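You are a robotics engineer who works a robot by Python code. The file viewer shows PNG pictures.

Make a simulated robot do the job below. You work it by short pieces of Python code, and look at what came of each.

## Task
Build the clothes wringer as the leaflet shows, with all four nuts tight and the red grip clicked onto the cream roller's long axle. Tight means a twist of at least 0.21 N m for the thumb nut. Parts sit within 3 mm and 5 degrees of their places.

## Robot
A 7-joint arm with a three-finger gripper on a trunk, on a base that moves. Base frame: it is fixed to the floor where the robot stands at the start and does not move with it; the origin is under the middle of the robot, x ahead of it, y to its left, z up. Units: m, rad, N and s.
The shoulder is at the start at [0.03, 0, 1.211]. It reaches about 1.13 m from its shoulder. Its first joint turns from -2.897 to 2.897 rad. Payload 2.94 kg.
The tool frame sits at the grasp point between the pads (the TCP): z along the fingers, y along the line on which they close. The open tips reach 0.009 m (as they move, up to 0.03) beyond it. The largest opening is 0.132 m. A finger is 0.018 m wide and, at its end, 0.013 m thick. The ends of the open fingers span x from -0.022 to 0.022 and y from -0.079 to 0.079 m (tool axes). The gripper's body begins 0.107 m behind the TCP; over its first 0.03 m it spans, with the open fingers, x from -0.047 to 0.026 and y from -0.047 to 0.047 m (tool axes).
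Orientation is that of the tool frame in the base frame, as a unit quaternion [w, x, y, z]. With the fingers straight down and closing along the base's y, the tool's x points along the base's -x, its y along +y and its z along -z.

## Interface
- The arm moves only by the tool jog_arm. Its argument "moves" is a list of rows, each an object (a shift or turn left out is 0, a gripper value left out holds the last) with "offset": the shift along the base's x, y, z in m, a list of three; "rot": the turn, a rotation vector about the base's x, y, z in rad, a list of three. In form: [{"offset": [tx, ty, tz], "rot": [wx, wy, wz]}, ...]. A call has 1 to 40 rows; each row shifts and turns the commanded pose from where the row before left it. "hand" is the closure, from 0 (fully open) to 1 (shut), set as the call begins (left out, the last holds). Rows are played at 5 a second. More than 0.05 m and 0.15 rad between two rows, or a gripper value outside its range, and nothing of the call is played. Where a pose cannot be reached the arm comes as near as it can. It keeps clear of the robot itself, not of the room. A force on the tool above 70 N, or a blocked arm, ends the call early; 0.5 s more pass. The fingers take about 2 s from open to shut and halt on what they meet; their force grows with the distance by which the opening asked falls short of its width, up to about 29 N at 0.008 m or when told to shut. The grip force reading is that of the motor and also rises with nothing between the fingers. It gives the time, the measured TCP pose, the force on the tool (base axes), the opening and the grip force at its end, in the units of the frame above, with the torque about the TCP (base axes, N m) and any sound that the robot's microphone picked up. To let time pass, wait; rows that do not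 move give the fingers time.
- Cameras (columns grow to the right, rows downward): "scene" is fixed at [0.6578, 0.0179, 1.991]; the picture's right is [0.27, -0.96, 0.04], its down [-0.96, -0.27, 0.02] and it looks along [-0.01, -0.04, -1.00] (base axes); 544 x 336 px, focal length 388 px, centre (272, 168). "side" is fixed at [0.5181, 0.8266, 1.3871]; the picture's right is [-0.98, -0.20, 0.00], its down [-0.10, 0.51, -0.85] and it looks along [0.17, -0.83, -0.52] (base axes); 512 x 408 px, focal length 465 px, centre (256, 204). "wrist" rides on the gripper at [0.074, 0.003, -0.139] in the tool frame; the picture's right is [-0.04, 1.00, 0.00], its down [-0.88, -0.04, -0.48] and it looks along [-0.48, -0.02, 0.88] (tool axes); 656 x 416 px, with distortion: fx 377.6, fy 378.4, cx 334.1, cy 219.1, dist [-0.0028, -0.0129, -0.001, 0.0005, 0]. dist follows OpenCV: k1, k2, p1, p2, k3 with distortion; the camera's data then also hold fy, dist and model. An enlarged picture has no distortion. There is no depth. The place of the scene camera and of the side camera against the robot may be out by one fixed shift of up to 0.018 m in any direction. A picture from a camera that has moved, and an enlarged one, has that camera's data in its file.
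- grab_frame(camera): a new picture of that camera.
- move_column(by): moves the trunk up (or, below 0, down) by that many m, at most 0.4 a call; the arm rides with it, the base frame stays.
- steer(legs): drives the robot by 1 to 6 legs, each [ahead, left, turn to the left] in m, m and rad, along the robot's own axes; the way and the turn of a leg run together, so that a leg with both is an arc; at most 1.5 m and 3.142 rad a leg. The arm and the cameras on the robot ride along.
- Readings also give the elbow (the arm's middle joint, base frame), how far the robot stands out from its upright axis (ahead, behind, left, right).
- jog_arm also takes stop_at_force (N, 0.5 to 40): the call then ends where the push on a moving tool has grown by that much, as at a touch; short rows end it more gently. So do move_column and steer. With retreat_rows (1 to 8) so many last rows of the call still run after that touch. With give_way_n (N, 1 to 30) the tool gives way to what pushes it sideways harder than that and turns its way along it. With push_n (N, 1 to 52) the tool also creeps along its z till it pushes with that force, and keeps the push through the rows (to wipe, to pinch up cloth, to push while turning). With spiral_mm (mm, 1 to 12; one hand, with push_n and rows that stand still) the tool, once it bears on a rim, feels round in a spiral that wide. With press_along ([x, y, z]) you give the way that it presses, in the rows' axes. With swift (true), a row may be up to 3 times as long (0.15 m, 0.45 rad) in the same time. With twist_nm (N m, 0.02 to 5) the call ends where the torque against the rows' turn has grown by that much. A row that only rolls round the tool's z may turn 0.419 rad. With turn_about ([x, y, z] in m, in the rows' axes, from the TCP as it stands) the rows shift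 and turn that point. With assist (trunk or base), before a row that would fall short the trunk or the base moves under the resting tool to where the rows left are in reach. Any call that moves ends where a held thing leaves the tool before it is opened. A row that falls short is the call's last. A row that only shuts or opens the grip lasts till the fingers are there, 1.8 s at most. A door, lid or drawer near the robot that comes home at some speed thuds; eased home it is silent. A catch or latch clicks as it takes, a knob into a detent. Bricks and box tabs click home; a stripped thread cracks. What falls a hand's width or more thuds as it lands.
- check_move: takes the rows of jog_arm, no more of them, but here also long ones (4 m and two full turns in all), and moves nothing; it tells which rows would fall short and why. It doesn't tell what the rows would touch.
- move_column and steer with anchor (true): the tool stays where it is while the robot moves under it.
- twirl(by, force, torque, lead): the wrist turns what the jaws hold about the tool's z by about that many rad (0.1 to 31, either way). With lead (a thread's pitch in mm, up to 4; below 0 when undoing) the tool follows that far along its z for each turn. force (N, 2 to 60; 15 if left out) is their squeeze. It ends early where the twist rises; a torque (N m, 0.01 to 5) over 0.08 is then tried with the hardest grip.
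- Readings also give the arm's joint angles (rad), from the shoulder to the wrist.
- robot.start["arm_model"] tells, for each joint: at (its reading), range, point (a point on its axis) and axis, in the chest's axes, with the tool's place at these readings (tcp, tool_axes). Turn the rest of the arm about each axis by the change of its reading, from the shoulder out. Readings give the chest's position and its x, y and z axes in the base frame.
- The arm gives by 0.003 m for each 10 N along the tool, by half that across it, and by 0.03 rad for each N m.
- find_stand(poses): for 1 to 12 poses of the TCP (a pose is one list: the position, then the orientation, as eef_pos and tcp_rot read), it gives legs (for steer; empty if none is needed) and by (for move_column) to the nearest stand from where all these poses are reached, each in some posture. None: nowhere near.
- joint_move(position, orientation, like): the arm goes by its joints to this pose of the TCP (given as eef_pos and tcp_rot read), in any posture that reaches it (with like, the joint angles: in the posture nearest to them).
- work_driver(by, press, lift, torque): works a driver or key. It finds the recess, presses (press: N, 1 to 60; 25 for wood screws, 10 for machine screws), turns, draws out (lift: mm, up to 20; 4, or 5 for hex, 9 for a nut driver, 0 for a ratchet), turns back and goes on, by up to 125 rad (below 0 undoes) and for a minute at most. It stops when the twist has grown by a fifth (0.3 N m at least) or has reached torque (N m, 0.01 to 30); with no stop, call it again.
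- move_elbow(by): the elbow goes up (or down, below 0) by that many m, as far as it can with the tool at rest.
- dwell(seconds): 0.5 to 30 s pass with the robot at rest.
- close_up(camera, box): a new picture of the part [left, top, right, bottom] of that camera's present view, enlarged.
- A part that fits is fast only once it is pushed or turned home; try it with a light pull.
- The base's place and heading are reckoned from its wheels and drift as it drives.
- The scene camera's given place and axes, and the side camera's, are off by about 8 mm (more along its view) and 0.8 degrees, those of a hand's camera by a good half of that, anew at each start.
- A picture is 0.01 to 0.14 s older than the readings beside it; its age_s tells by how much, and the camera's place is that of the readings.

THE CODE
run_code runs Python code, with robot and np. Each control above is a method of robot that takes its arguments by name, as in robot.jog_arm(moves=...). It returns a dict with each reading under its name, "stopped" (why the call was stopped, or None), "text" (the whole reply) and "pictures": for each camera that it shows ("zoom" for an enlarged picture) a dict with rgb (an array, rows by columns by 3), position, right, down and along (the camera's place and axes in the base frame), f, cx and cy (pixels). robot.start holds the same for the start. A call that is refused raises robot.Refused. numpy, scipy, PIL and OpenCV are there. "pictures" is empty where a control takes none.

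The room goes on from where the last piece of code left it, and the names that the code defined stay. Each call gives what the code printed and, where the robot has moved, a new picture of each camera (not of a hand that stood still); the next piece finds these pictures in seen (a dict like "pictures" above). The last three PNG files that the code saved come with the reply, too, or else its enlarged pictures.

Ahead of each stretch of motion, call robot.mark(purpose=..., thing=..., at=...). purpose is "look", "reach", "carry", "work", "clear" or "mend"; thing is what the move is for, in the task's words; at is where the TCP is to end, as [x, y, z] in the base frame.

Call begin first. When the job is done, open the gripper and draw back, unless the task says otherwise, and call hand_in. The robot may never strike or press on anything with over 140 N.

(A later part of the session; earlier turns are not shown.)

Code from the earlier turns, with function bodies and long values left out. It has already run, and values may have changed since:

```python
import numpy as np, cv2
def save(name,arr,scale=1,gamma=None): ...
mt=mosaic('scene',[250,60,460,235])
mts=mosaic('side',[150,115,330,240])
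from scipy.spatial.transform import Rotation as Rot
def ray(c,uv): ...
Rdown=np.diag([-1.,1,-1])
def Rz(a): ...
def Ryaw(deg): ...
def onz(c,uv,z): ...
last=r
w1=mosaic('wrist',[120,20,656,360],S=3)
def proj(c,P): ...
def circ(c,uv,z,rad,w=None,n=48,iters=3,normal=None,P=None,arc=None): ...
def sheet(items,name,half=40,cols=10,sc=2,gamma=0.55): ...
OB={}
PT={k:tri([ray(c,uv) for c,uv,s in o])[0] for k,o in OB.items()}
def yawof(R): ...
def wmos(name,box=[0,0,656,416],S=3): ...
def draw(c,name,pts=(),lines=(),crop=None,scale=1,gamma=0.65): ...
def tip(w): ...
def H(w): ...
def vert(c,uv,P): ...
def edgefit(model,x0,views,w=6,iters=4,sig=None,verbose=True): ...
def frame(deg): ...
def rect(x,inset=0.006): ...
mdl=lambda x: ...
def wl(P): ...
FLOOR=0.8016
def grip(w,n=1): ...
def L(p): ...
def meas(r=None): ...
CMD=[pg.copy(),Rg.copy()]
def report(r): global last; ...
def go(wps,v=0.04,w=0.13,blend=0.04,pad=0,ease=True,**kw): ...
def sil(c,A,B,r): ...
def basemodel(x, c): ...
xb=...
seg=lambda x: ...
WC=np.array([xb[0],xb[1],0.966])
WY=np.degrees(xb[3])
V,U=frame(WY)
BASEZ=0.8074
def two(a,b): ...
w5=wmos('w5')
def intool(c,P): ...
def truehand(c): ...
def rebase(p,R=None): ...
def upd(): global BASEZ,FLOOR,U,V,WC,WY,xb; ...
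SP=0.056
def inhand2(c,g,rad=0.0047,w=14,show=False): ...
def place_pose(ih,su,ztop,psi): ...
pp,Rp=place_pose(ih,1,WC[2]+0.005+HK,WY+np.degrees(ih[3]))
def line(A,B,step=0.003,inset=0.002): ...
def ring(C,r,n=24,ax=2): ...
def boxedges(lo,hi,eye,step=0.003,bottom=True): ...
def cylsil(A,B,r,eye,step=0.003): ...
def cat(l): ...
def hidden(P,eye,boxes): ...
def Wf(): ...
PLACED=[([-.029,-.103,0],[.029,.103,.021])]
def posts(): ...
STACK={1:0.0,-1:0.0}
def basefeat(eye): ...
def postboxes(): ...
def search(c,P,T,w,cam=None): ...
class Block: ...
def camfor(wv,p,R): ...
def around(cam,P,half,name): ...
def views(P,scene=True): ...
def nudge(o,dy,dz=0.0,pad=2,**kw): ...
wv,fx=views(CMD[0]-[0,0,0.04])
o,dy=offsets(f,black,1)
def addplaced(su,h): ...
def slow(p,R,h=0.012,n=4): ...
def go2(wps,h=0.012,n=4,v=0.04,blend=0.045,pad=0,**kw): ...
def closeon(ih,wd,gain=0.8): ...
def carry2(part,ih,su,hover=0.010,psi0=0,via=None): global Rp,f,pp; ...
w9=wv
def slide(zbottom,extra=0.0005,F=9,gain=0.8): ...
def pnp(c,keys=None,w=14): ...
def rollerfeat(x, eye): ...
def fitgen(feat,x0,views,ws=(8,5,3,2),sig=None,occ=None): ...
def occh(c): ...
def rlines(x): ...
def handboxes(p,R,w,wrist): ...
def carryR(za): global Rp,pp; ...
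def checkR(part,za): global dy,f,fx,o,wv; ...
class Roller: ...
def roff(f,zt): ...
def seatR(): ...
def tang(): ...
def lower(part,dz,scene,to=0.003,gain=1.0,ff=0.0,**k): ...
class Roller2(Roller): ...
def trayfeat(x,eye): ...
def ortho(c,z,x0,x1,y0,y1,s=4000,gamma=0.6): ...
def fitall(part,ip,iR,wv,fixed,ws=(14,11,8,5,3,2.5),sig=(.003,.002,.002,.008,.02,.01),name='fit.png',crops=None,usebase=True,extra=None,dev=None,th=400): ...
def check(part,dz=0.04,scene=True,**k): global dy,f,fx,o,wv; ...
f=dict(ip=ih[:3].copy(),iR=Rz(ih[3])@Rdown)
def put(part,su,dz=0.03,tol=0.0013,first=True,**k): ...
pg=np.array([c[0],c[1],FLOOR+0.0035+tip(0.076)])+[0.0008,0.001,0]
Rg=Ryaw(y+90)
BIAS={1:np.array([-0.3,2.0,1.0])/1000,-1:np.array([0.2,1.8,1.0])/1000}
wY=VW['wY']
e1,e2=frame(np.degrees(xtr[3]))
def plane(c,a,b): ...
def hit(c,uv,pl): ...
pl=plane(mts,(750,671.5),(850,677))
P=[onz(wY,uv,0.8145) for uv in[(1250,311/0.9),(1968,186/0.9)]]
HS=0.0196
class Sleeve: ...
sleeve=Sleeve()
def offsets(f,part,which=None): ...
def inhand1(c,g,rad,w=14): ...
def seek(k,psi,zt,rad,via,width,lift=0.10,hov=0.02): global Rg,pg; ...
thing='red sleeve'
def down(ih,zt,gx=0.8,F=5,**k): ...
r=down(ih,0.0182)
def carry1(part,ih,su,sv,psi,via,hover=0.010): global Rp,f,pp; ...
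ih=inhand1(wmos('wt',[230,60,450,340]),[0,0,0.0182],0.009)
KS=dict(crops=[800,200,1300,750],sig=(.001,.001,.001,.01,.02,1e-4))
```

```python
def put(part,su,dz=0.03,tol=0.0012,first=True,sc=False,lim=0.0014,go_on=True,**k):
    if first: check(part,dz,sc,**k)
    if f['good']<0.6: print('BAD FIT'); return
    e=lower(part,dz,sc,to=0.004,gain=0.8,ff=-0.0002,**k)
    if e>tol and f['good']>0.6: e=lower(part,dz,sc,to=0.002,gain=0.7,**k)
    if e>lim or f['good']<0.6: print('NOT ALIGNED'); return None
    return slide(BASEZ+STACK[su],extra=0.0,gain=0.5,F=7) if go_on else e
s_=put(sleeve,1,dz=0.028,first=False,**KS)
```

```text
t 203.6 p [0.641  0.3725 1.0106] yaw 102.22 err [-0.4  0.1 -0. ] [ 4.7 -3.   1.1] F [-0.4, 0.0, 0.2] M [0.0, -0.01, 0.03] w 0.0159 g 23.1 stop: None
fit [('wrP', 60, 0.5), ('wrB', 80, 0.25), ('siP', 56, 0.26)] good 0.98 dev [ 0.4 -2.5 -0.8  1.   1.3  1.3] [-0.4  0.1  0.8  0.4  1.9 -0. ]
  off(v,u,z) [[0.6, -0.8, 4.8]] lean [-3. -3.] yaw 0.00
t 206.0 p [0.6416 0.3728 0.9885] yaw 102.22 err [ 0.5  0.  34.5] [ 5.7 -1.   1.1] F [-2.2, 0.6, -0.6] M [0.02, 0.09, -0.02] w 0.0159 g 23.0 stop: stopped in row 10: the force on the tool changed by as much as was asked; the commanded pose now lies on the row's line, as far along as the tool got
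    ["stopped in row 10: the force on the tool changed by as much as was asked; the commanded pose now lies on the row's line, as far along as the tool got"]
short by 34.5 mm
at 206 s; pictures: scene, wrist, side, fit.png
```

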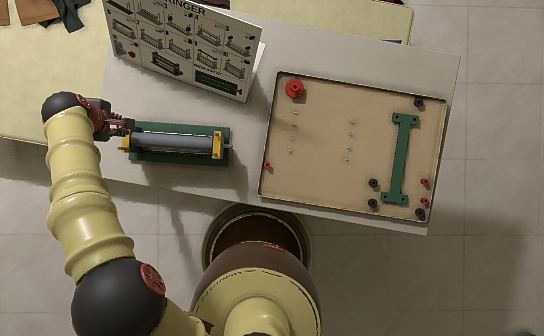

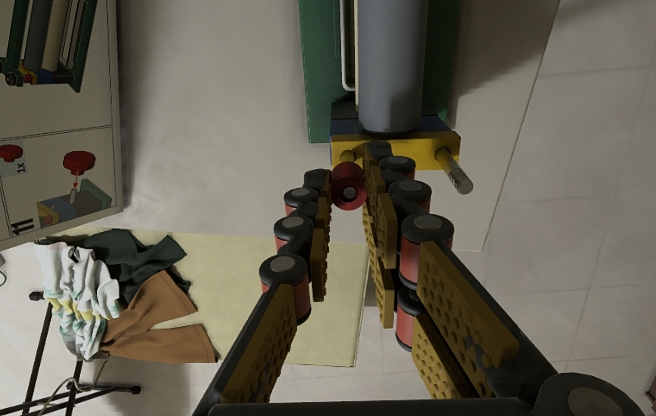

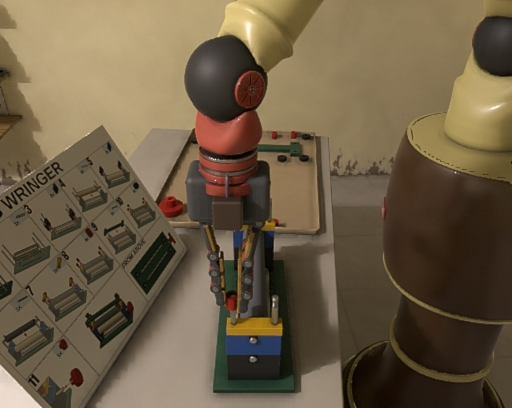

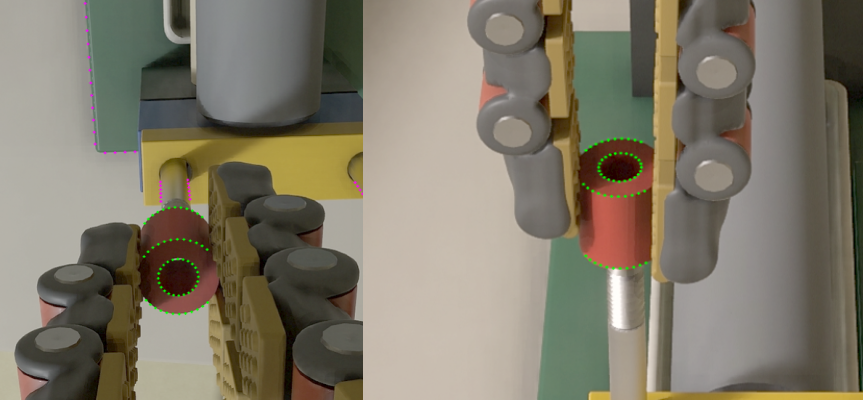

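```python
def resume(rem,F=8,k=0.0003):
    Fm=np.array(last['contact_force']); d=np.array([Fm[0],Fm[1],0])*k; d=d*min(1,0.001/max(1e-9,np.linalg.norm(d)))
    c=CMD[0]+d; z=c[2]-rem
    n=max(1,int(np.ceil((rem-0.005)/0.005)))
    rows=[dict(offset=[float(d[0]),float(d[1]),-0.001])]+[dict(offset=[0,0,-(rem-0.005)/n])]*n+[dict(offset=[0,0,-0.002])]*2+[dict(offset=[0,0,0])]
    r=robot.jog_arm(moves=rows,stop_at_force=F); CMD[0]=np.array([c[0],c[1],z]); report(r); s=meas(r)[0][2]-z
    if r['stopped']: CMD[0][2]=meas(r)[0][2]
    print('short by %.1f mm'%(s*1000)); return s
def report(r):
    global last
    last=r; p,R=meas(r)
    e=Rot.from_matrix(R@CMD[1].T).as_rotvec()
    print('t',r['clock'],'p',p,'yaw %.1f'%yawof(R),'err',((p-CMD[0])*1000).round(1),(e*1000).round(0),'F',r.get('mean force',r['contact_force']),'M',r['moment'],'w',r['grip_width'],'g',r['grasp_force'],'' if not r['stopped'] else 'STOP '+r['stopped'][:70])
    ex=[l for l in r['text'].split('\n') if not any(l.startswith(k) for k in ['clock','eef_pos','tcp_rot','contact_force','moment','grip_width','grasp_force','joint angles','elbow','trunk travel','robot x','stands out','chest','joints allow','mean force','stopped in row'])]
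    if ex: print('   ',ex)
    return r
s_=resume(s_-0.001)
```

```text
t 208.1 p [0.6401 0.3729 0.9573] yaw 102.2 err [-0.3 -0.   2.2] [ 5. -3.  1.] F [-0.4, -0.8, 1.7] M [-0.06, 0.02, -0.01] w 0.0159 g 22.8 
short by 2.2 mm
at 208 s; pictures: scene, wrist, side
```

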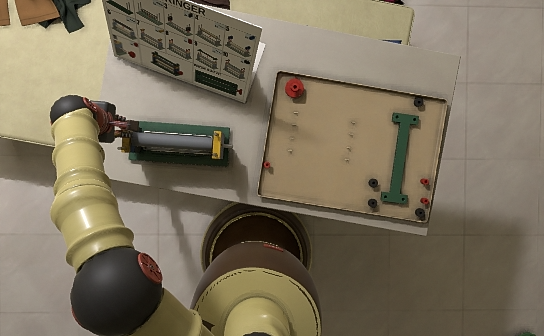

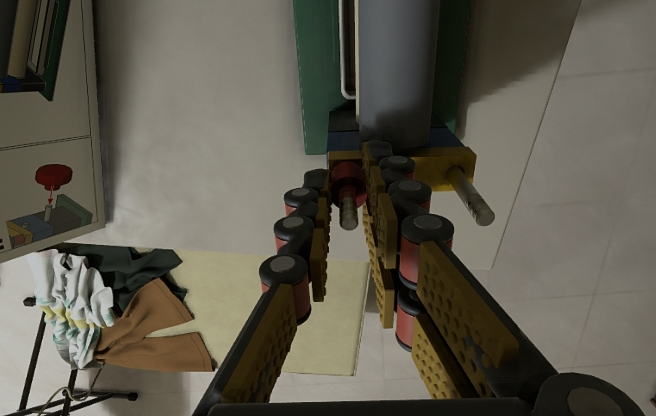

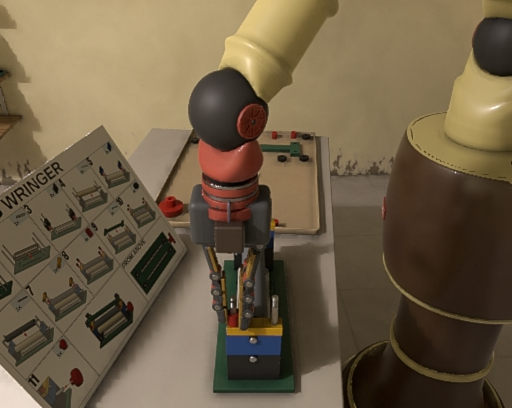

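```python
def addsleeve(su,sv):
    q=np.array([sv*SP/2,su*xb[7]/2,STACK[su]]); PLACED.append((q+[-.0095,-.0095,0],q+[.0095,.0095,HS+.001]))
addsleeve(1,1)
robot.mark(purpose='clear',thing='red sleeve',at=L(CMD[0]+[0,0,0.06]))
grip(0.026)
ih=seek('s1',WY+90,0.0238,0.009,[0.65,0.07],None,hov=0.014)
assert np.abs(ih[:2]).max()<0.003
r=down(ih,0.0236,F=3)
grip(0.008)
ih=inhand1(wmos('wt',[230,60,450,340]),[0,0,0.024],0.009)
sd=around('side',PT['s1'],(20,16),'sd'); draw(sd,'a.png',scale=2)
```

```text
t 209.1 p [0.64   0.3717 0.9557] yaw 102.2 err [-0.4 -1.3  0.6] [ 3. -3.  0.] F [-0.22, -0.1, 0.96] M [-0.02, -0.05, 0.01] w 0.0261 g 0.0 
t 213.5 p [ 0.6527 -0.031   0.861 ] yaw 102.2 err [ 0.2 -0.8  1.3] [ 2. -1.  1.] F [0.0, -0.8, -0.1] M [-0.01, -0.02, -0.01] w 0.0261 g 0.0 
in hand [-0.4  0.1 39.5] d 18.0 e 0.10
t 215.2 p [ 0.6531 -0.03    0.8474] yaw 102.2 err [ 0.8 -0.1  3.6] [ 3. -1.  1.] F [0.3, -1.4, 0.8] M [-0.01, 0.02, 0.03] w 0.0261 g 0.1 STOP stopped in row 5: the force on the tool changed by as much as was aske
t 216.1 p [ 0.6518 -0.0297  0.848 ] yaw 102.2 err [-1.3  0.3  0.6] [1. 1. 2.] F [-0.02, -0.2, 0.64] M [0.0, -0.03, 0.02] w 0.0169 g 21.7 
in hand [ 1.8  0.6 24. ] d 17.9 e 0.18
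at 216 s; pictures: scene, wrist, side, sheet.png, a.png
```

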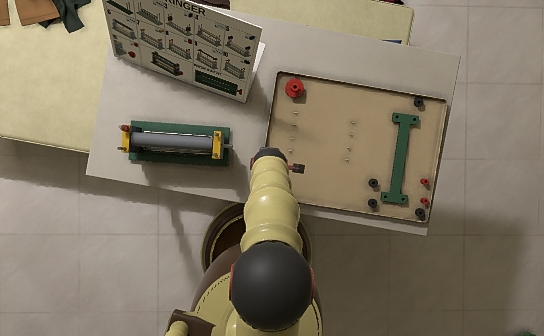

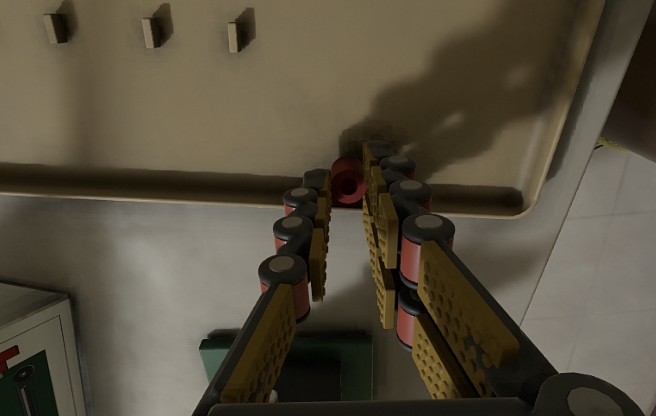

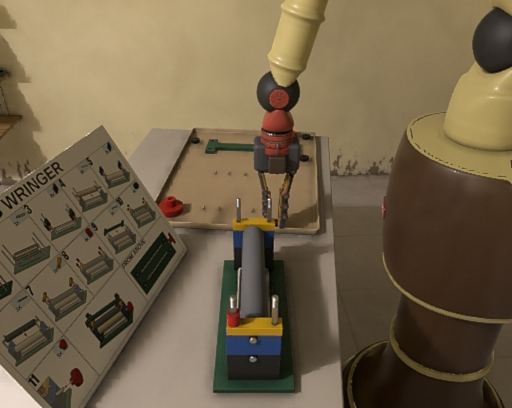

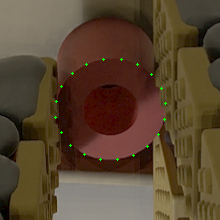

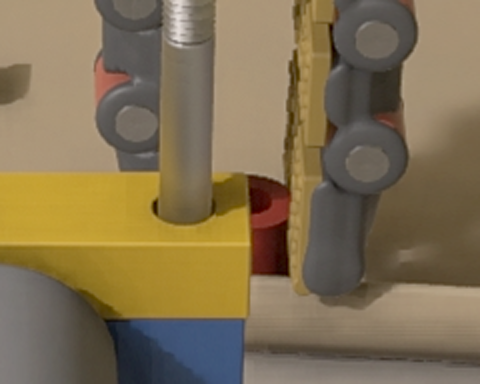

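```python
ih=np.array([0.001,0.0006,0.026,0])
carry1(sleeve,ih,1,-1,WY+90,[0.635,0.05]); check(sleeve,0.035,False,**KS)
```

```text
t 220.3 p [0.5852 0.3609 1.0217] yaw 102.2 err [-0.5 -0.8 -1.4] [-0.  1.  1.] F [-0.7, 0.0, 0.1] M [-0.02, 0.02, 0.01] w 0.0169 g 21.1 
fit [('wrP', 64, 0.3), ('wrB', 76, 0.28), ('siP', 63, 0.47)] good 0.98 dev [-0.7 -1.6  0.1  0.   0.8 -0.4] [ 0.   0.  -0.1  4.5  1.8 -0. ]
  off(v,u,z) [[-1.6, -0.1, 9.8]] lean [-3.  1.] yaw 0.00
at 220 s; pictures: scene, wrist, side, fit.png
```

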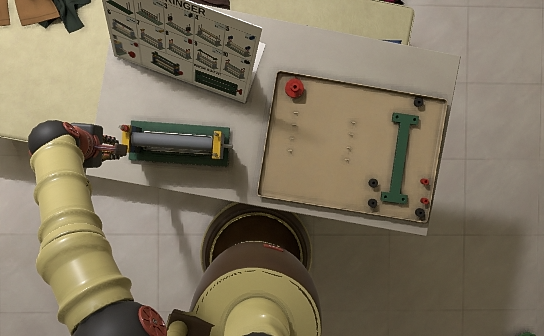

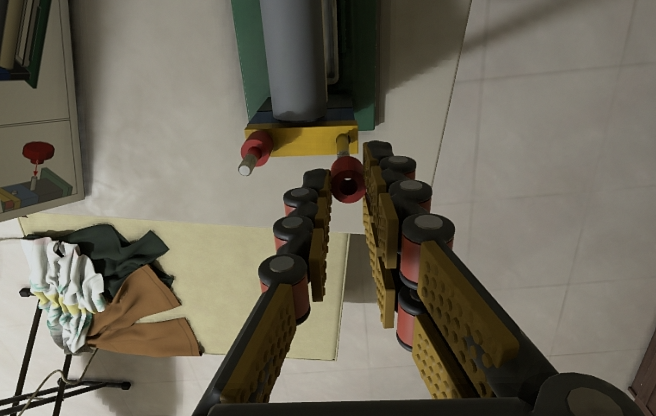

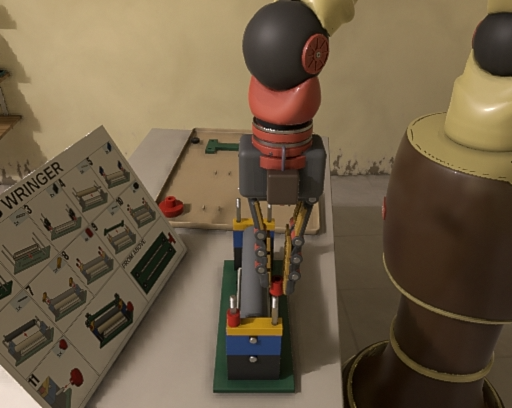

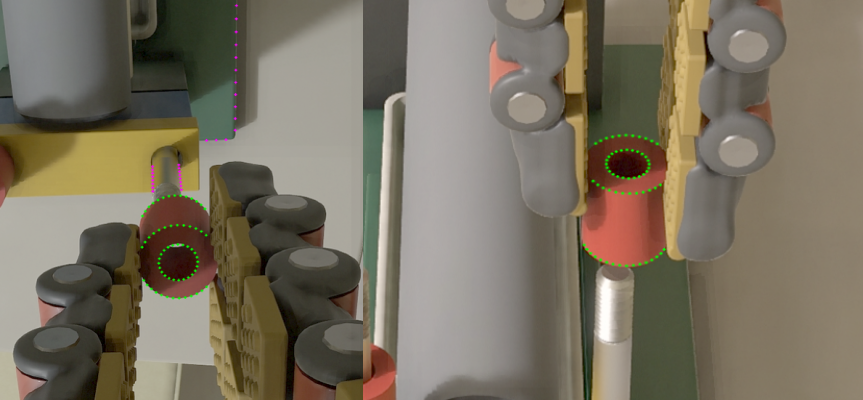

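```python
def putS(su,dz):
    s=put(sleeve,su,dz=dz,first=False,tol=0.001,lim=0.0012,**KS)
    for i in range(2):
        if s is not None and 0.005<s<0.046: s=resume(s-0.001)
    return s
s_=putS(1,0.035)
```

```text
t 221.1 p [0.5869 0.3619 1.0165] yaw 102.2 err [-0.2  0.  -0.7] [-0. -0.  1.] F [-0.6, 0.9, 0.0] M [-0.02, 0.0, 0.0] w 0.0169 g 21.5 
fit [('wrP', 64, 0.47), ('wrB', 75, 0.24), ('siP', 64, 0.26)] good 0.97 dev [-0.4 -1.7  0.2  0.2  1.8 -0.5] [-0.   0.   0.1  2.9  1.4 -0. ]
  off(v,u,z) [[0.5, 0.5, 4.6]] lean [-1.  1.] yaw 0.00
t 224.7 p [0.5852 0.3629 0.9636] yaw 102.2 err [-1.6  1.3  2.7] [1. 2. 0.] F [-0.8, -0.7, 5.7] M [-0.08, 0.09, 0.0] w 0.0169 g 21.0 
short by 2.7 mm
at 225 s; pictures: scene, wrist, side, fit.png
```

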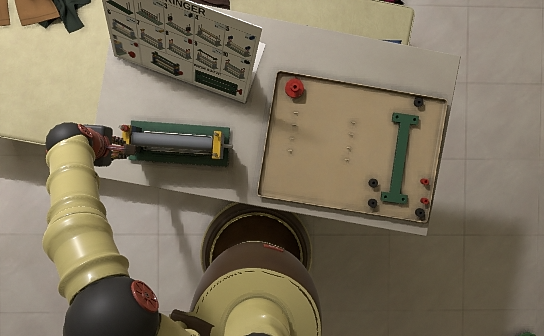

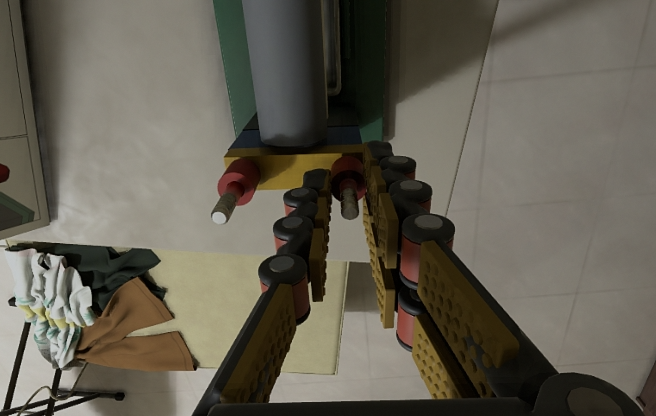

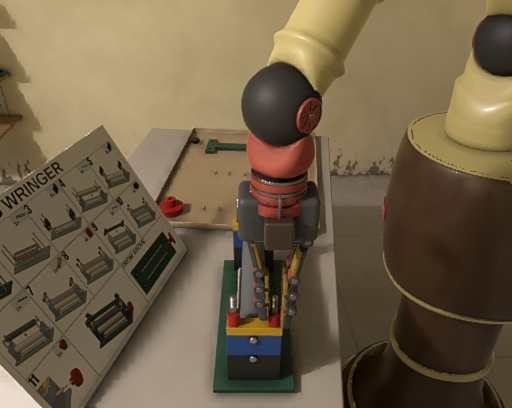

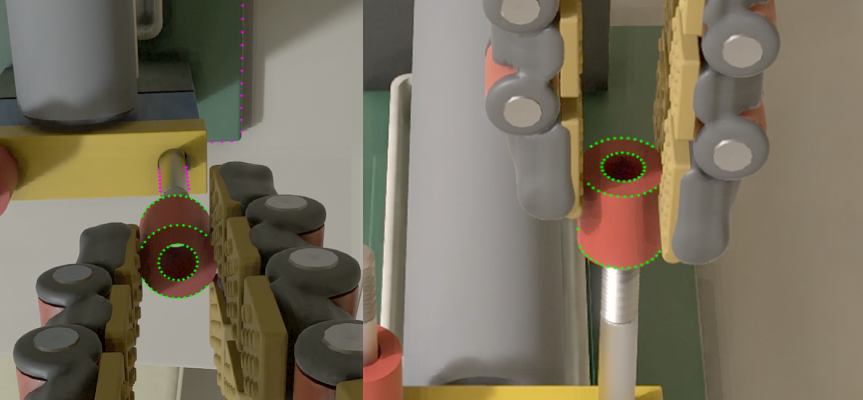

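```python
addsleeve(1,-1)
robot.mark(purpose='clear',thing='red sleeve',at=L(CMD[0]+[0,0,0.06]))
grip(0.026)
ih=seek('s3',91,0.0182,0.009,[0.67,0.0],None)
assert np.abs(ih[:2]).max()<0.004
r=down(ih,0.0182); assert not r['stopped']
grip(0.008)
ih=inhand1(wmos('wt',[230,60,450,340]),[0,0,0.0186],0.009)
assert np.abs(ih[:2]).max()<0.003
carry1(sleeve,ih,-1,1,WY+90,[0.70,-0.03]); check(sleeve,0.028,False,**KS)
s_=putS(-1,0.028)
```

```text
t 226.1 p [0.5856 0.3629 0.9639] yaw 102.2 err [-1.3  1.3  3. ] [0. 2. 0.] F [0.01, -0.22, 0.35] M [-0.01, 0.03, -0.01] w 0.0257 g 0.1 
t 233.4 p [ 0.738  -0.5151  0.8591] yaw 90.8 err [-0.3 -0.2 -1. ] [ 4. -1. -3.] F [0.3, -0.4, -1.1] M [0.02, 0.01, -0.01] w 0.0257 g 0.0 
in hand [ 0.9 -0.4 37.3] d 18.1 e 0.08
t 234.8 p [ 0.7375 -0.5154  0.8397] yaw 90.9 err [-1.1  0.3 -1.4] [ 4. -1. -2.] F [0.0, -1.2, 0.2] M [0.02, 0.0, 0.02] w 0.0257 g 0.2 
t 235.8 p [ 0.7373 -0.5157  0.8395] yaw 90.8 err [-1.3  0.  -1.6] [ 7. -0. -3.] F [-0.01, -0.19, -0.06] M [-0.01, 0.02, 0.02] w 0.0163 g 23.0 
in hand [-0.1  0.8 18.6] d 18.0 e 0.19
t 242.1 p [0.6936 0.1286 1.014 ] yaw 102.0 err [-0.3  0.3 -1.6] [-2. -0. -3.] F [0.6, -0.1, 0.1] M [0.02, -0.01, 0.0] w 0.0163 g 23.6 
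fit [('wrP', 59, 0.3), ('wrB', 93, 0.45), ('siP', 58, 0.26)] good 0.98 dev [ 0.3 -1.   0.6  4.7  1.6  1.1] [ 0.2 -0.  -0.4 -1.9  9.7  0. ]
  off(v,u,z) [[0.3, 0.8, 10.4]] lean [3. 7.] yaw 0.00
t 243.2 p [0.6925 0.1267 1.0096] yaw 102.0 err [-1.4 -0.7  0.4] [-2. -1. -3.] F [0.1, -0.1, -0.6] M [-0.01, 0.02, 0.03] w 0.0163 g 22.7 
fit [('wrP', 59, 0.27), ('wrB', 84, 0.25), ('siP', 59, 0.26)] good 1.00 dev [-0.  -1.8 -0.4  6.5  2.9  1.8] [ 0.   0.  -0.1 -0.7 11.1  0. ]
  off(v,u,z) [[-1.6, -1.3, 4.6]] lean [2. 7.] yaw 0.00
t 244.2 p [0.6926 0.1291 1.0065] yaw 102.1 err [-2.2  0.5 -0. ] [-2. -2. -2.] F [-0.1, -0.3, 0.4] M [0.03, -0.03, 0.01] w 0.0163 g 22.9 
fit [('wrP', 59, 0.31), ('wrB', 86, 0.24), ('siP', 59, 0.24)] good 0.98 dev [ 0.7 -1.7 -0.9  7.   3.7  1.6] [ 0.1  0.  -0.3 -0.3 10.2  0. ]
  off(v,u,z) [[-0.3, 0.8, 1.4]] lean [1. 5.] yaw 0.00
t 247.6 p [0.6925 0.1292 0.9563] yaw 102.0 err [-2.6  1.   2.8] [-1. -2. -2.] F [-0.1, 0.7, 7.2] M [0.1, 0.01, -0.03] w 0.0163 g 22.8 
short by 2.8 mm
at 248 s; pictures: scene, wrist, side, sheet.png, fit.png
```

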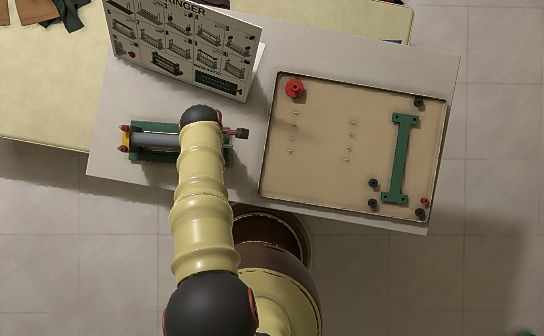

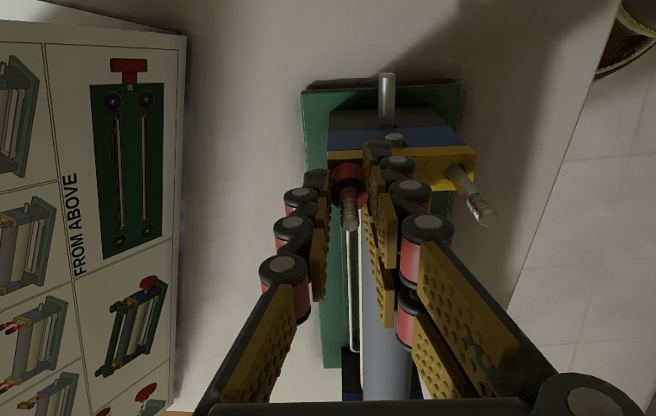

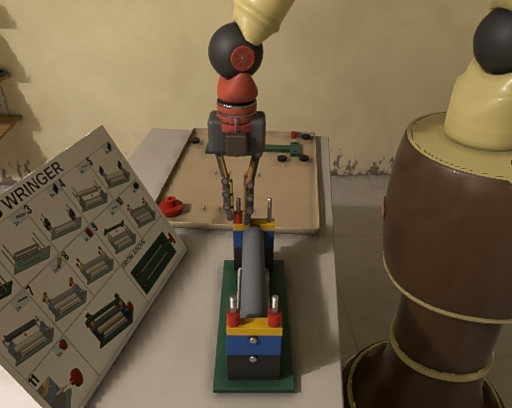

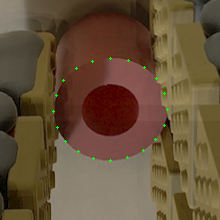

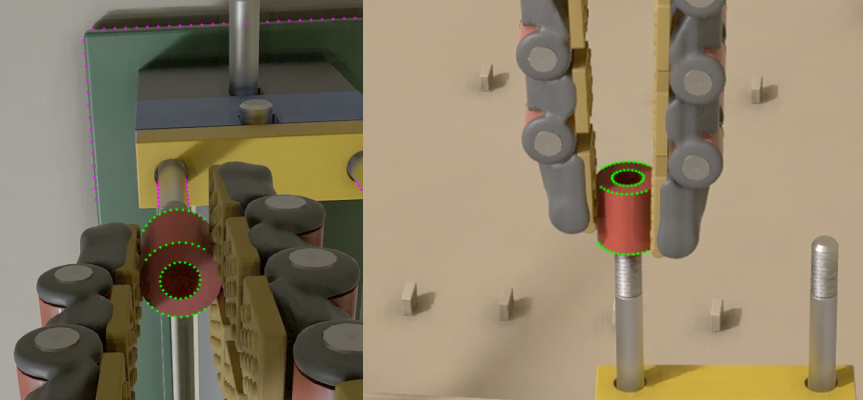

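```python
addsleeve(-1,1)
robot.mark(purpose='clear',thing='red sleeve',at=L(CMD[0]+[0,0,0.06]))
grip(0.026); CMD[0]=CMD[0]+[-0.001,0,0]
ih=seek('s4',91,0.0252,0.009,[0.69,-0.05],None,hov=0.014)
assert np.abs(ih[:2]).max()<0.004
r=down(ih,0.0245,F=3)
grip(0.008)
zi=meas()[0][2]-PT['s4'][2]; print(zi)
ih=inhand1(wmos('wt',[230,60,450,340]),[0,0,zi],0.009)
assert np.abs(ih[:2]).max()<0.003 and zi<0.0266 and last['grip_width']>0.015
carry1(sleeve,ih,-1,-1,WY+90,[0.655,-0.03]); check(sleeve,0.035,False,**KS)
s_=putS(-1,0.035)
```

```text
t 248.8 p [0.6927 0.1288 0.9556] yaw 102.0 err [-2.4  0.6  2.1] [-3.  2. -2.] F [0.36, -0.2, -0.13] M [0.01, -0.01, 0.03] w 0.0266 g 0.0 
t 254.9 p [ 0.6799 -0.5306  0.8591] yaw 90.8 err [-0.7  1.5 -2.1] [ 4. -4. -3.] F [-0.5, 0.2, 0.2] M [0.01, 0.0, -0.01] w 0.0266 g 0.0 
in hand [ 3.2  0.  36.8] d 18.0 e 0.08
t 256.1 p [ 0.6814 -0.5336  0.8478] yaw 90.9 err [ 0.8  1.1 -1.1] [ 4. -5. -2.] F [-0.9, 0.2, 0.1] M [-0.01, 0.0, 0.03] w 0.0266 g 0.0 
t 257.0 p [ 0.6811 -0.5337  0.848 ] yaw 90.9 err [ 0.5  0.9 -0.8] [ 6. -4. -2.] F [-0.18, 0.21, -0.11] M [0.02, 0.0, -0.04] w 0.016 g 18.2 
0.026111017008278226
in hand [ 0.1  0.5 26.1] d 17.9 e 0.19
t 263.1 p [0.6383 0.1174 1.0233] yaw 101.8 err [-0.5  0.8  0.2] [ 5.  1. -6.] F [0.2, -0.2, -0.2] M [0.0, -0.01, -0.01] w 0.016 g 18.4 
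fit [('wrP', 60, 0.26), ('wrB', 94, 0.42), ('siP', 70, 0.24)] good 1.00 dev [ 0.1 -1.5 -1.   3.7  1.2  0.6] [-0.1  0.   0.2 -2.9  3.9  0. ]
  off(v,u,z) [[-0.1, 1.5, 10.0]] lean [ 3. -5.] yaw 0.00
t 264.2 p [0.6401 0.1161 1.0154] yaw 101.8 err [ 0.9  0.8 -1.7] [ 6.  1. -7.] F [-0.5, 0.1, 0.2] M [-0.02, 0.01, -0.01] w 0.016 g 18.1 
fit [('wrP', 59, 0.27), ('wrB', 83, 0.25), ('siP', 69, 0.26)] good 0.97 dev [ 0.1 -2.1 -1.   5.4  1.3  1.1] [-0.   0.  -0.  -2.   4.7  0. ]
  off(v,u,z) [[1.3, -0.7, 2.3]] lean [ 2. -7.] yaw 0.00
t 264.9 p [0.639  0.115  1.0151] yaw 101.8 err [ 0.8 -0.5 -1.7] [ 4.  1. -6.] F [-0.2, -0.2, 1.5] M [-0.03, 0.0, -0.03] w 0.016 g 17.8 
fit [('wrP', 60, 0.3), ('wrB', 84, 0.23), ('siP', 70, 0.24)] good 0.99 dev [ 0.3 -0.8 -0.4  7.5  1.   1.4] [-0.1  0.   0.1 -4.5  4.4  0. ]
  off(v,u,z) [[0.5, -0.2, 2.5]] lean [ 4. -8.] yaw 0.00
t 269.0 p [0.639  0.1164 0.9644] yaw 101.8 err [1.  0.8 1.8] [ 5.  1. -6.] F [-0.5, 0.1, 2.4] M [0.0, -0.04, -0.01] w 0.016 g 19.3 STOP stopped in row 17: the force on the tool changed by as much as was ask
short by 1.8 mm
at 269 s; pictures: scene, wrist, side, sheet.png, fit.png
```

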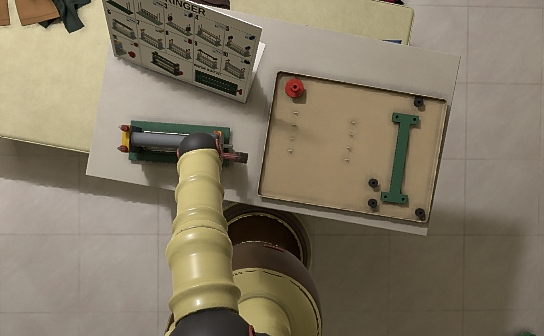

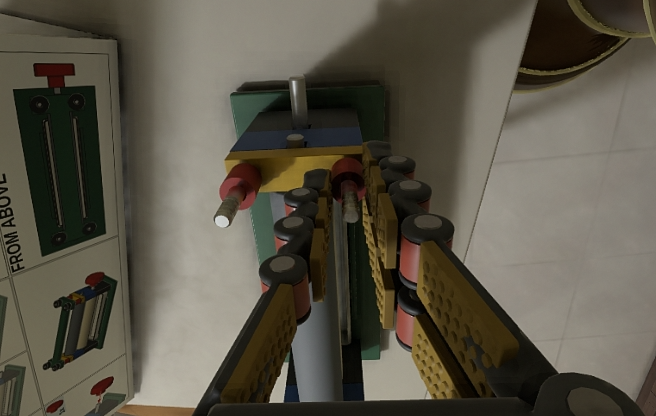

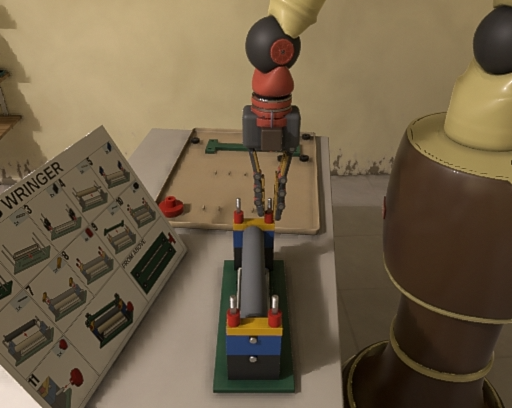

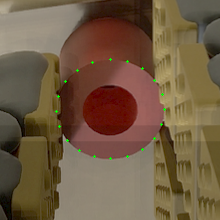

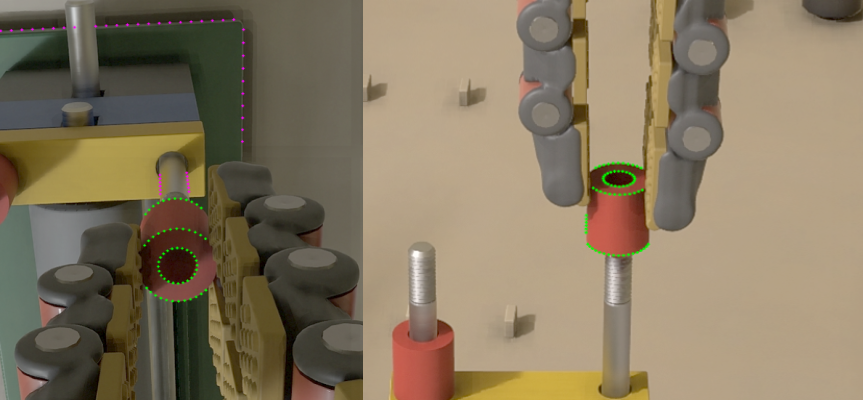

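```python
addsleeve(-1,-1)
for su in(1,-1): STACK[su]+=HS
tc=np.mean([PT[k] for k in('t1','t2','t3','t4')],0); d=PT['t1']+PT['t2']-PT['t3']-PT['t4']; ty=np.degrees(np.arctan2(d[1],d[0])); e1,e2=frame(ty); HT=tc[2]-FLOOR
print(tc,ty,HT,[(((PT[k]-tc)@e1*1000).round(1),((PT[k]-tc)@e2*1000).round(1)) for k in('t1','t2','t3','t4')])
for uv in[(306,253),(330,328),(398,318),(478,300),(544,287),(528,206),(605,790),(541,803)]:
    P=onz(w1,uv,tc[2])-tc; print(uv,(P@e1*1000).round(1),(P@e2*1000).round(1))
robot.mark(purpose='clear',thing='red sleeve',at=L(CMD[0]+[0,0,0.06]))
grip(0.048)
pg=np.array([tc[0],tc[1],FLOOR+0.0025+tip(0.03)])+[0.0008,0.001,0]; Rg=Ryaw(ty); p0=CMD[0].copy()
robot.mark(purpose='reach',thing='top bar',at=L(pg))
go2([([p0[0],p0[1],1.025],CMD[1]),([0.67,0.0,1.025],None),([pg[0],pg[1],0.93],Rg),(pg+[0,0,0.016],Rg)],h=0.012,blend=0.035)
wT=wmos('wT'); pnp(wT,['t1','t2'],w=12); print(intool(wT,tc),yawof(truehand(wT)[1]))
draw(wT,'a.png',pts=[PT[k] for k in('t1','t2','n3')],crop=[500,0,1600,1248],scale=0.4)
```

```text
[ 0.785  -0.4213  0.8136] 8.244612981283518 0.011260527719609392 [(np.float64(124.7), np.float64(27.9)), (np.float64(124.6), np.float64(-27.9)), (np.float64(-124.6), np.float64(27.9)), (np.float64(-124.7), np.float64(-27.9))]
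(306, 253) -136.9 -38.9
(330, 328) -110.5 -39.1
(398, 318) -109.3 -14.4
(478, 300) -110.1 15.0
(544, 287) -110.2 38.8
(528, 206) -137.5 39.7
(605, 790) 108.8 14.8
(541, 803) 110.6 -14.6
t 270.2 p [0.6393 0.1165 0.9643] yaw 101.8 err [ 1.3  0.9 -0.1] [ 4.  1. -6.] F [-0.16, -0.31, 0.81] M [0.0, 0.03, -0.01] w 0.0481 g 0.1 
t 276.0 p [ 0.7878 -0.419   0.8508] yaw 8.1 err [2.  1.2 0.2] [-3. -5. -2.] F [0.5, -0.2, -0.5] M [0.03, 0.01, -0.04] w 0.0481 g 0.1 
t1 pred [1173.4 1035.9] shift [-2.6  2.9] d 10.4 e 0.18
t2 pred [ 925.4 1041.7] shift [-1.8  2.9] d 10.3 e 0.18
wT dev [-1.   0.3  0.2  0.3  0.3  0.1] rms 0.09549168915584776
[ 0.0021 -0.0018  0.0374] 8.119019338084305
at 276 s; pictures: scene, wrist, side, a.png
```

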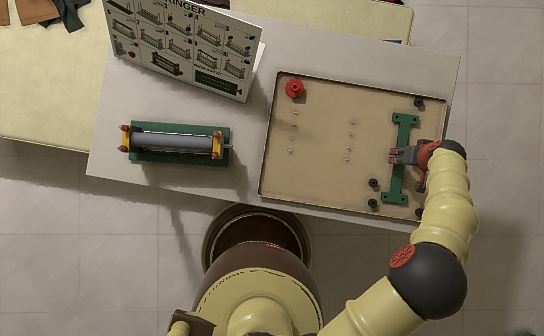

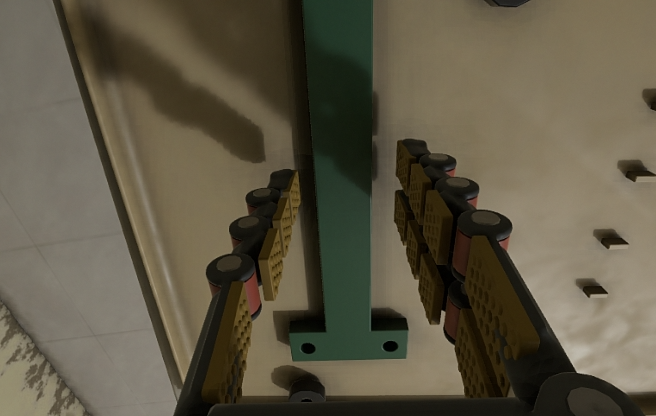

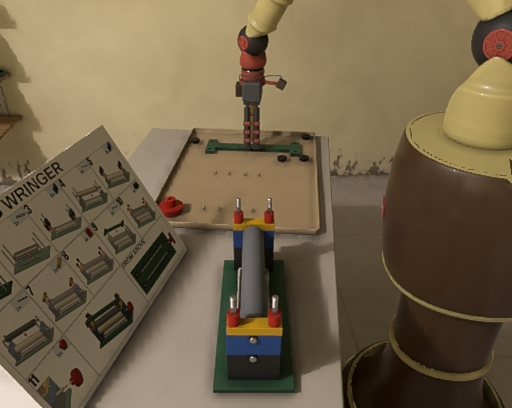

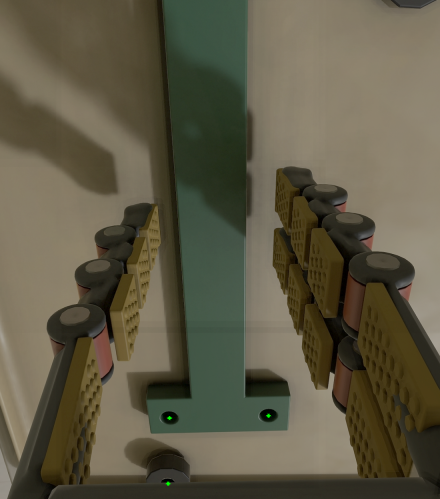

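```python
class Bar:
    yaw0=90
    def __init__(s): s.h=HT+0.0004; s.boxes=[([-.111,-.0158,-.013],[.111,.0158,.001]),([.109,-.04,-.013],[.138,.04,.001]),([-.138,-.04,-.013],[-.109,.04,.001])]
    def feat(s,eye):
        P,T=cat(boxedges([-.108,-.0148,-s.h],[.108,.0148,0],eye,.005)); k=np.abs(T[:,0])>.9; l=[(P[k],T[k])]
        for sg in(1,-1):
            P,T=cat(boxedges([min(sg*.110,sg*.1373),-.0392,-s.h],[max(sg*.110,sg*.1373),.0392,0],eye,.003))
            k=~((np.abs(P[:,0])<.111)&(np.abs(P[:,1])<.02)); l.append((P[k],T[k]))
            l+=[ring([sg*.1247,t*.028,0],.0051) for t in(1,-1)]
        return cat(l)
    def holes(s): return np.array([[a*.1248,b*.028,-s.h] for a in(1,-1) for b in(1,-1)])
bar=Bar()
ih=np.r_[intool(wT,tc),0]; r=down(ih,0.0214); assert not r['stopped']
report(robot.jog_arm(moves=[dict(offset=[0,0,0])],hand=1.0))
wv=wmos('wt'); f=fitall(bar,np.array([0.0005,0,0.0212]),Rdown,wv,[],usebase=False,sig=(.003,.002,.001,.002,.003,.01)); print(f['ip'])
ipb,iRb=f['ip'].copy(),f['iR'].copy(); th_=np.degrees(np.arctan2(-iRb[1,0],-iRb[0,0])); print(th_)
Rp=Ryaw(WY+90+th_); pp=np.array([WC[0],WC[1],WC[2]+0.011+bar.h])-Rp@ipb+[0,0.0017,0.0005]; p0=CMD[0].copy()
robot.mark(purpose='carry',thing='top bar',at=L([pp[0],pp[1],BASEZ+STACK[1]+bar.h+ipb[2]]))
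go2([([p0[0],p0[1],0.92],CMD[1]),([0.69,-0.12,1.035],Ryaw(90)),([pp[0],pp[1],1.035],Rp),(pp,Rp)],h=0.012,n=5,blend=0.035)
def checkB():
    global f,o,dy,wv,fx
    P=np.array([WC[0],WC[1],CMD[0][2]-0.025]); wv=wmos('wt'); fx=[around('side',P+0.11*U,(44,32),'sd'),around('scene',P-0.11*U,(24,22),'sc'),around('side',P-0.125*U,(32,18),'sd2')]
    f=fitall(bar,ipb,iRb,wv,fx,sig=(.002,.001,.001,.004,.02,.008),crops=[700,700,1400,1248],dev=f.get('dev') if f.get('dev',[0])[1]!=0 else None,th=330); o,dy=offsets(f,bar)
checkB()
```

```text
t 277.4 p [ 0.7859 -0.4214  0.8338] yaw 8.1 err [ 1.5  0.5 -0.7] [-1. -5. -2.] F [-0.1, -0.4, 0.3] M [0.04, -0.03, 0.03] w 0.0481 g 0.1 
t 278.6 p [ 0.7861 -0.4213  0.8339] yaw 8.1 err [ 1.7  0.7 -0.7] [ 0. -2. -2.] F [0.05, 0.02, -0.09] M [0.01, -0.02, 0.07] w 0.0301 g 28.3 
fit [('wrP', 113, 0.29)] good 0.46 dev [ 0.  0.  0. -0.  0.  0.] [ 0.4 -0.2 -1.1 -0.3  1.6 -0.2]
[ 0.0009 -0.0002  0.0201]
-0.009112960566176248
t 285.6 p [0.6405 0.2453 1.0111] yaw 101.8 err [1.6 0.3 1.4] [ 3. -0. -6.] F [-0.1, -0.5, -3.9] M [-0.01, -0.04, 0.01] w 0.0301 g 28.7 
fit [('wrP', 114, 0.39), ('wrB', 58, 0.28), ('siP', 151, 0.51), ('scP', 111, 0.49), ('siP', 28, 0.23)] good 0.14 dev [-1.1 -0.6 -1.1  1.4  2.   0.9] [-0.1  0.1  0.   0.7 -0.1  0.9]
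  off(v,u,z) [[1.4, 1.7, 12.1], [1.4, 1.3, 12.0], [-0.1, 1.7, 11.4], [-0.1, 1.3, 11.4]] lean [ 0. -3.] yaw -0.35
at 286 s; pictures: scene, wrist, side, fit.png
```

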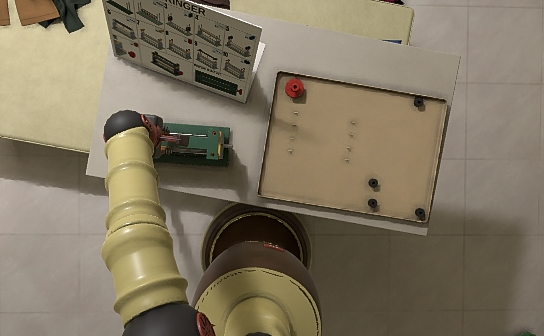

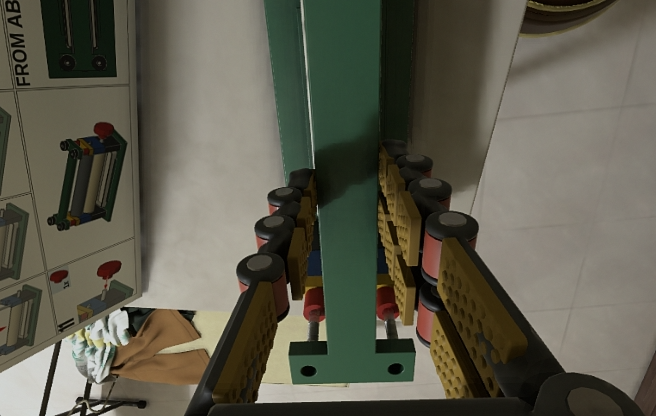

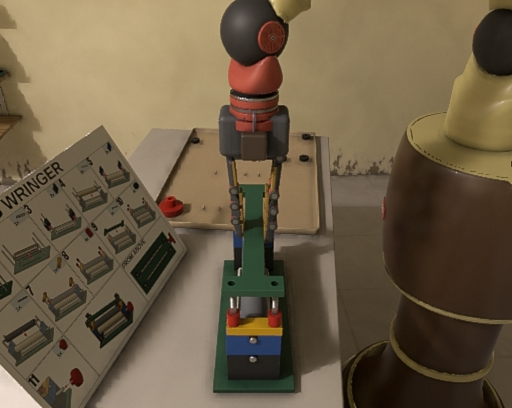

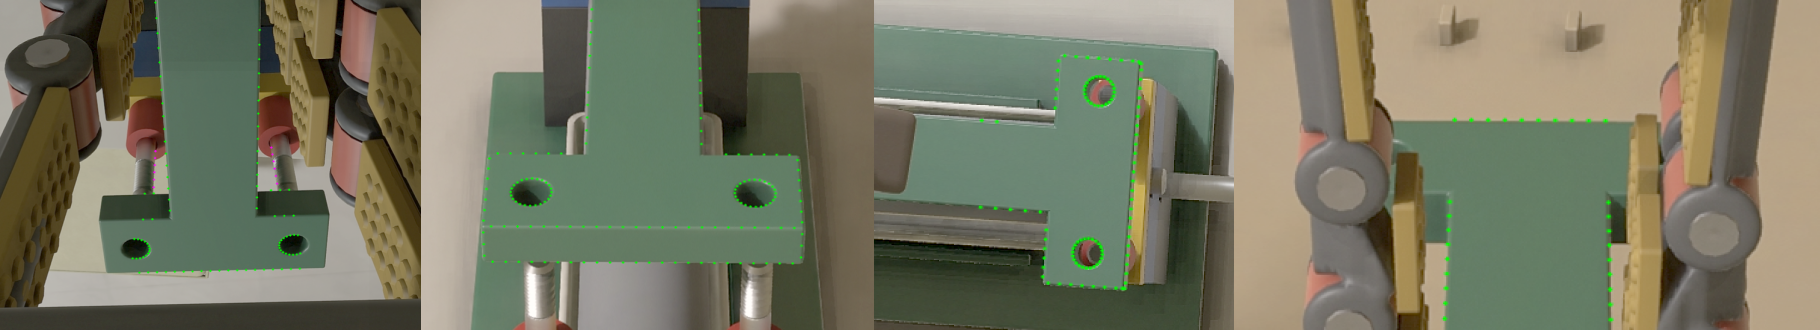

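```python
def lowerB(to,gain):
    m=o.mean(0); go([(CMD[0]-gain*(m[0]*V+m[1]*U)+[0,0,min(0,to-o[:,2].min())],Rz(np.radians(-dy*gain))@CMD[1])],v=0.003,pad=1); checkB()
    return np.linalg.norm(o[:,:2],axis=1).max()
e=lowerB(0.0045,0.7)
if e>0.0015: e=lowerB(0.0025,0.6)
if e<0.0017: s_=slide(BASEZ+STACK[1],extra=0.0,gain=0.4,F=9); checkB()
```

```text
t 286.7 p [0.6394 0.2441 1.0029] yaw 101.8 err [0.7 0.2 0.1] [  3.   0. -10.] F [0.1, 0.5, -2.9] M [0.01, 0.01, 0.01] w 0.0301 g 28.5 
fit [('wrP', 114, 0.33), ('wrB', 54, 0.18), ('siP', 148, 0.5), ('scP', 114, 0.49), ('siP', 26, 0.16)] good 0.13 dev [-0.3 -0.3 -0.8  2.   2.1  1.2] [ 0.1  0.2 -0.1  1.2  0.4  1.9]
  off(v,u,z) [[0.8, 0.7, 4.4], [0.8, 0.4, 4.4], [-0.7, 0.7, 3.7], [-0.7, 0.4, 3.6]] lean [ 0. -3.] yaw -0.35
t 289.9 p [0.6398 0.2447 0.9707] yaw 102.2 err [1.1 1.  4. ] [ 2.  1. -5.] F [0.2, 1.0, -2.6] M [-0.16, -0.07, 0.03] w 0.0301 g 28.5 STOP stopped in row 13: the force on the tool changed by as much as was ask
short by 4.0 mm
fit [('wrP', 87, 0.44), ('wrB', 47, 0.02), ('siP', 121, 0.23), ('scP', 74, 0.44), ('siP', 26, 0.12)] good 0.16 dev [ 0.1 -0.2 -0.9  2.4  2.3  1. ] [ 0.7  0.2 -0.7  1.1  1.8  2.6]
  off(v,u,z) [[0.9, 0.4, -27.5], [0.9, 0.4, -27.5], [1.0, 0.4, -28.0], [1.0, 0.4, -28.1]] lean [ 1. -2.] yaw 0.01
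at 290 s; pictures: scene, wrist, side, fit.png
```

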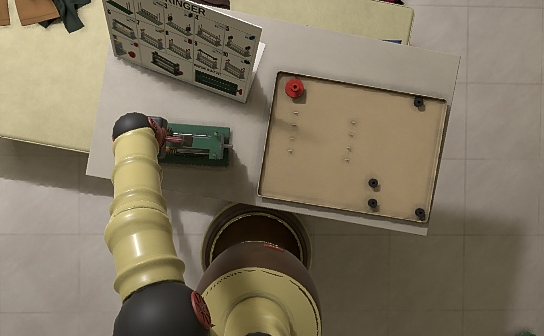

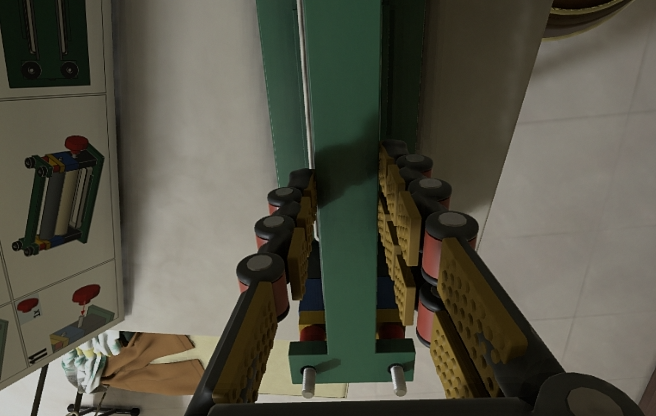

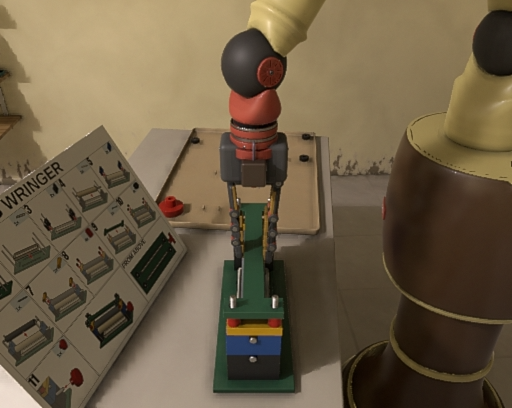

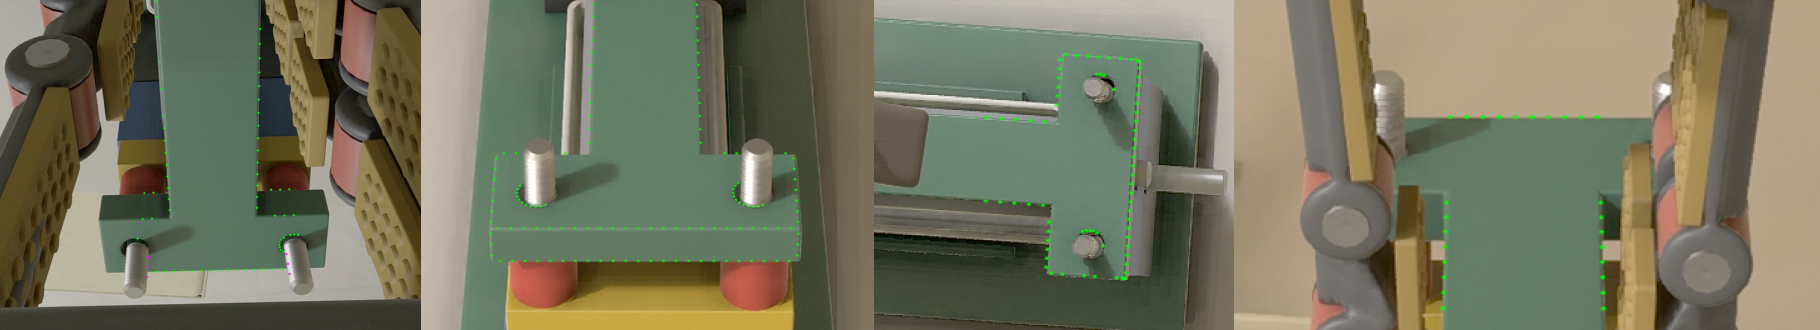

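```python
go([(CMD[0]-0.0003*V+[0,0,-0.0022],CMD[1])],v=0.002,pad=3,ease=False); checkB()
```

```text
t 291.0 p [0.6394 0.2443 0.9706] yaw 102.5 err [0.9 0.7 2.1] [ 4.  1. -1.] F [0.06, -0.63, 2.38] M [0.0, -0.01, 0.04] w 0.0301 g 29.0 
fit [('wrP', 86, 0.36), ('wrB', 47, 0.19), ('siP', 111, 0.54), ('scP', 69, 0.5), ('siP', 28, 0.3)] good 0.17 dev [-0.4  0.2 -0.8  2.7  2.4 -0.4] [ 0.3  0.2 -0.7  1.7  3.5  1.7]
  off(v,u,z) [[-0.4, 1.0, -27.5], [-0.4, 1.2, -27.5], [0.4, 1.0, -28.0], [0.4, 1.2, -28.1]] lean [ 1. -2.] yaw 0.19
at 291 s; pictures: scene, wrist, side, fit.png
```

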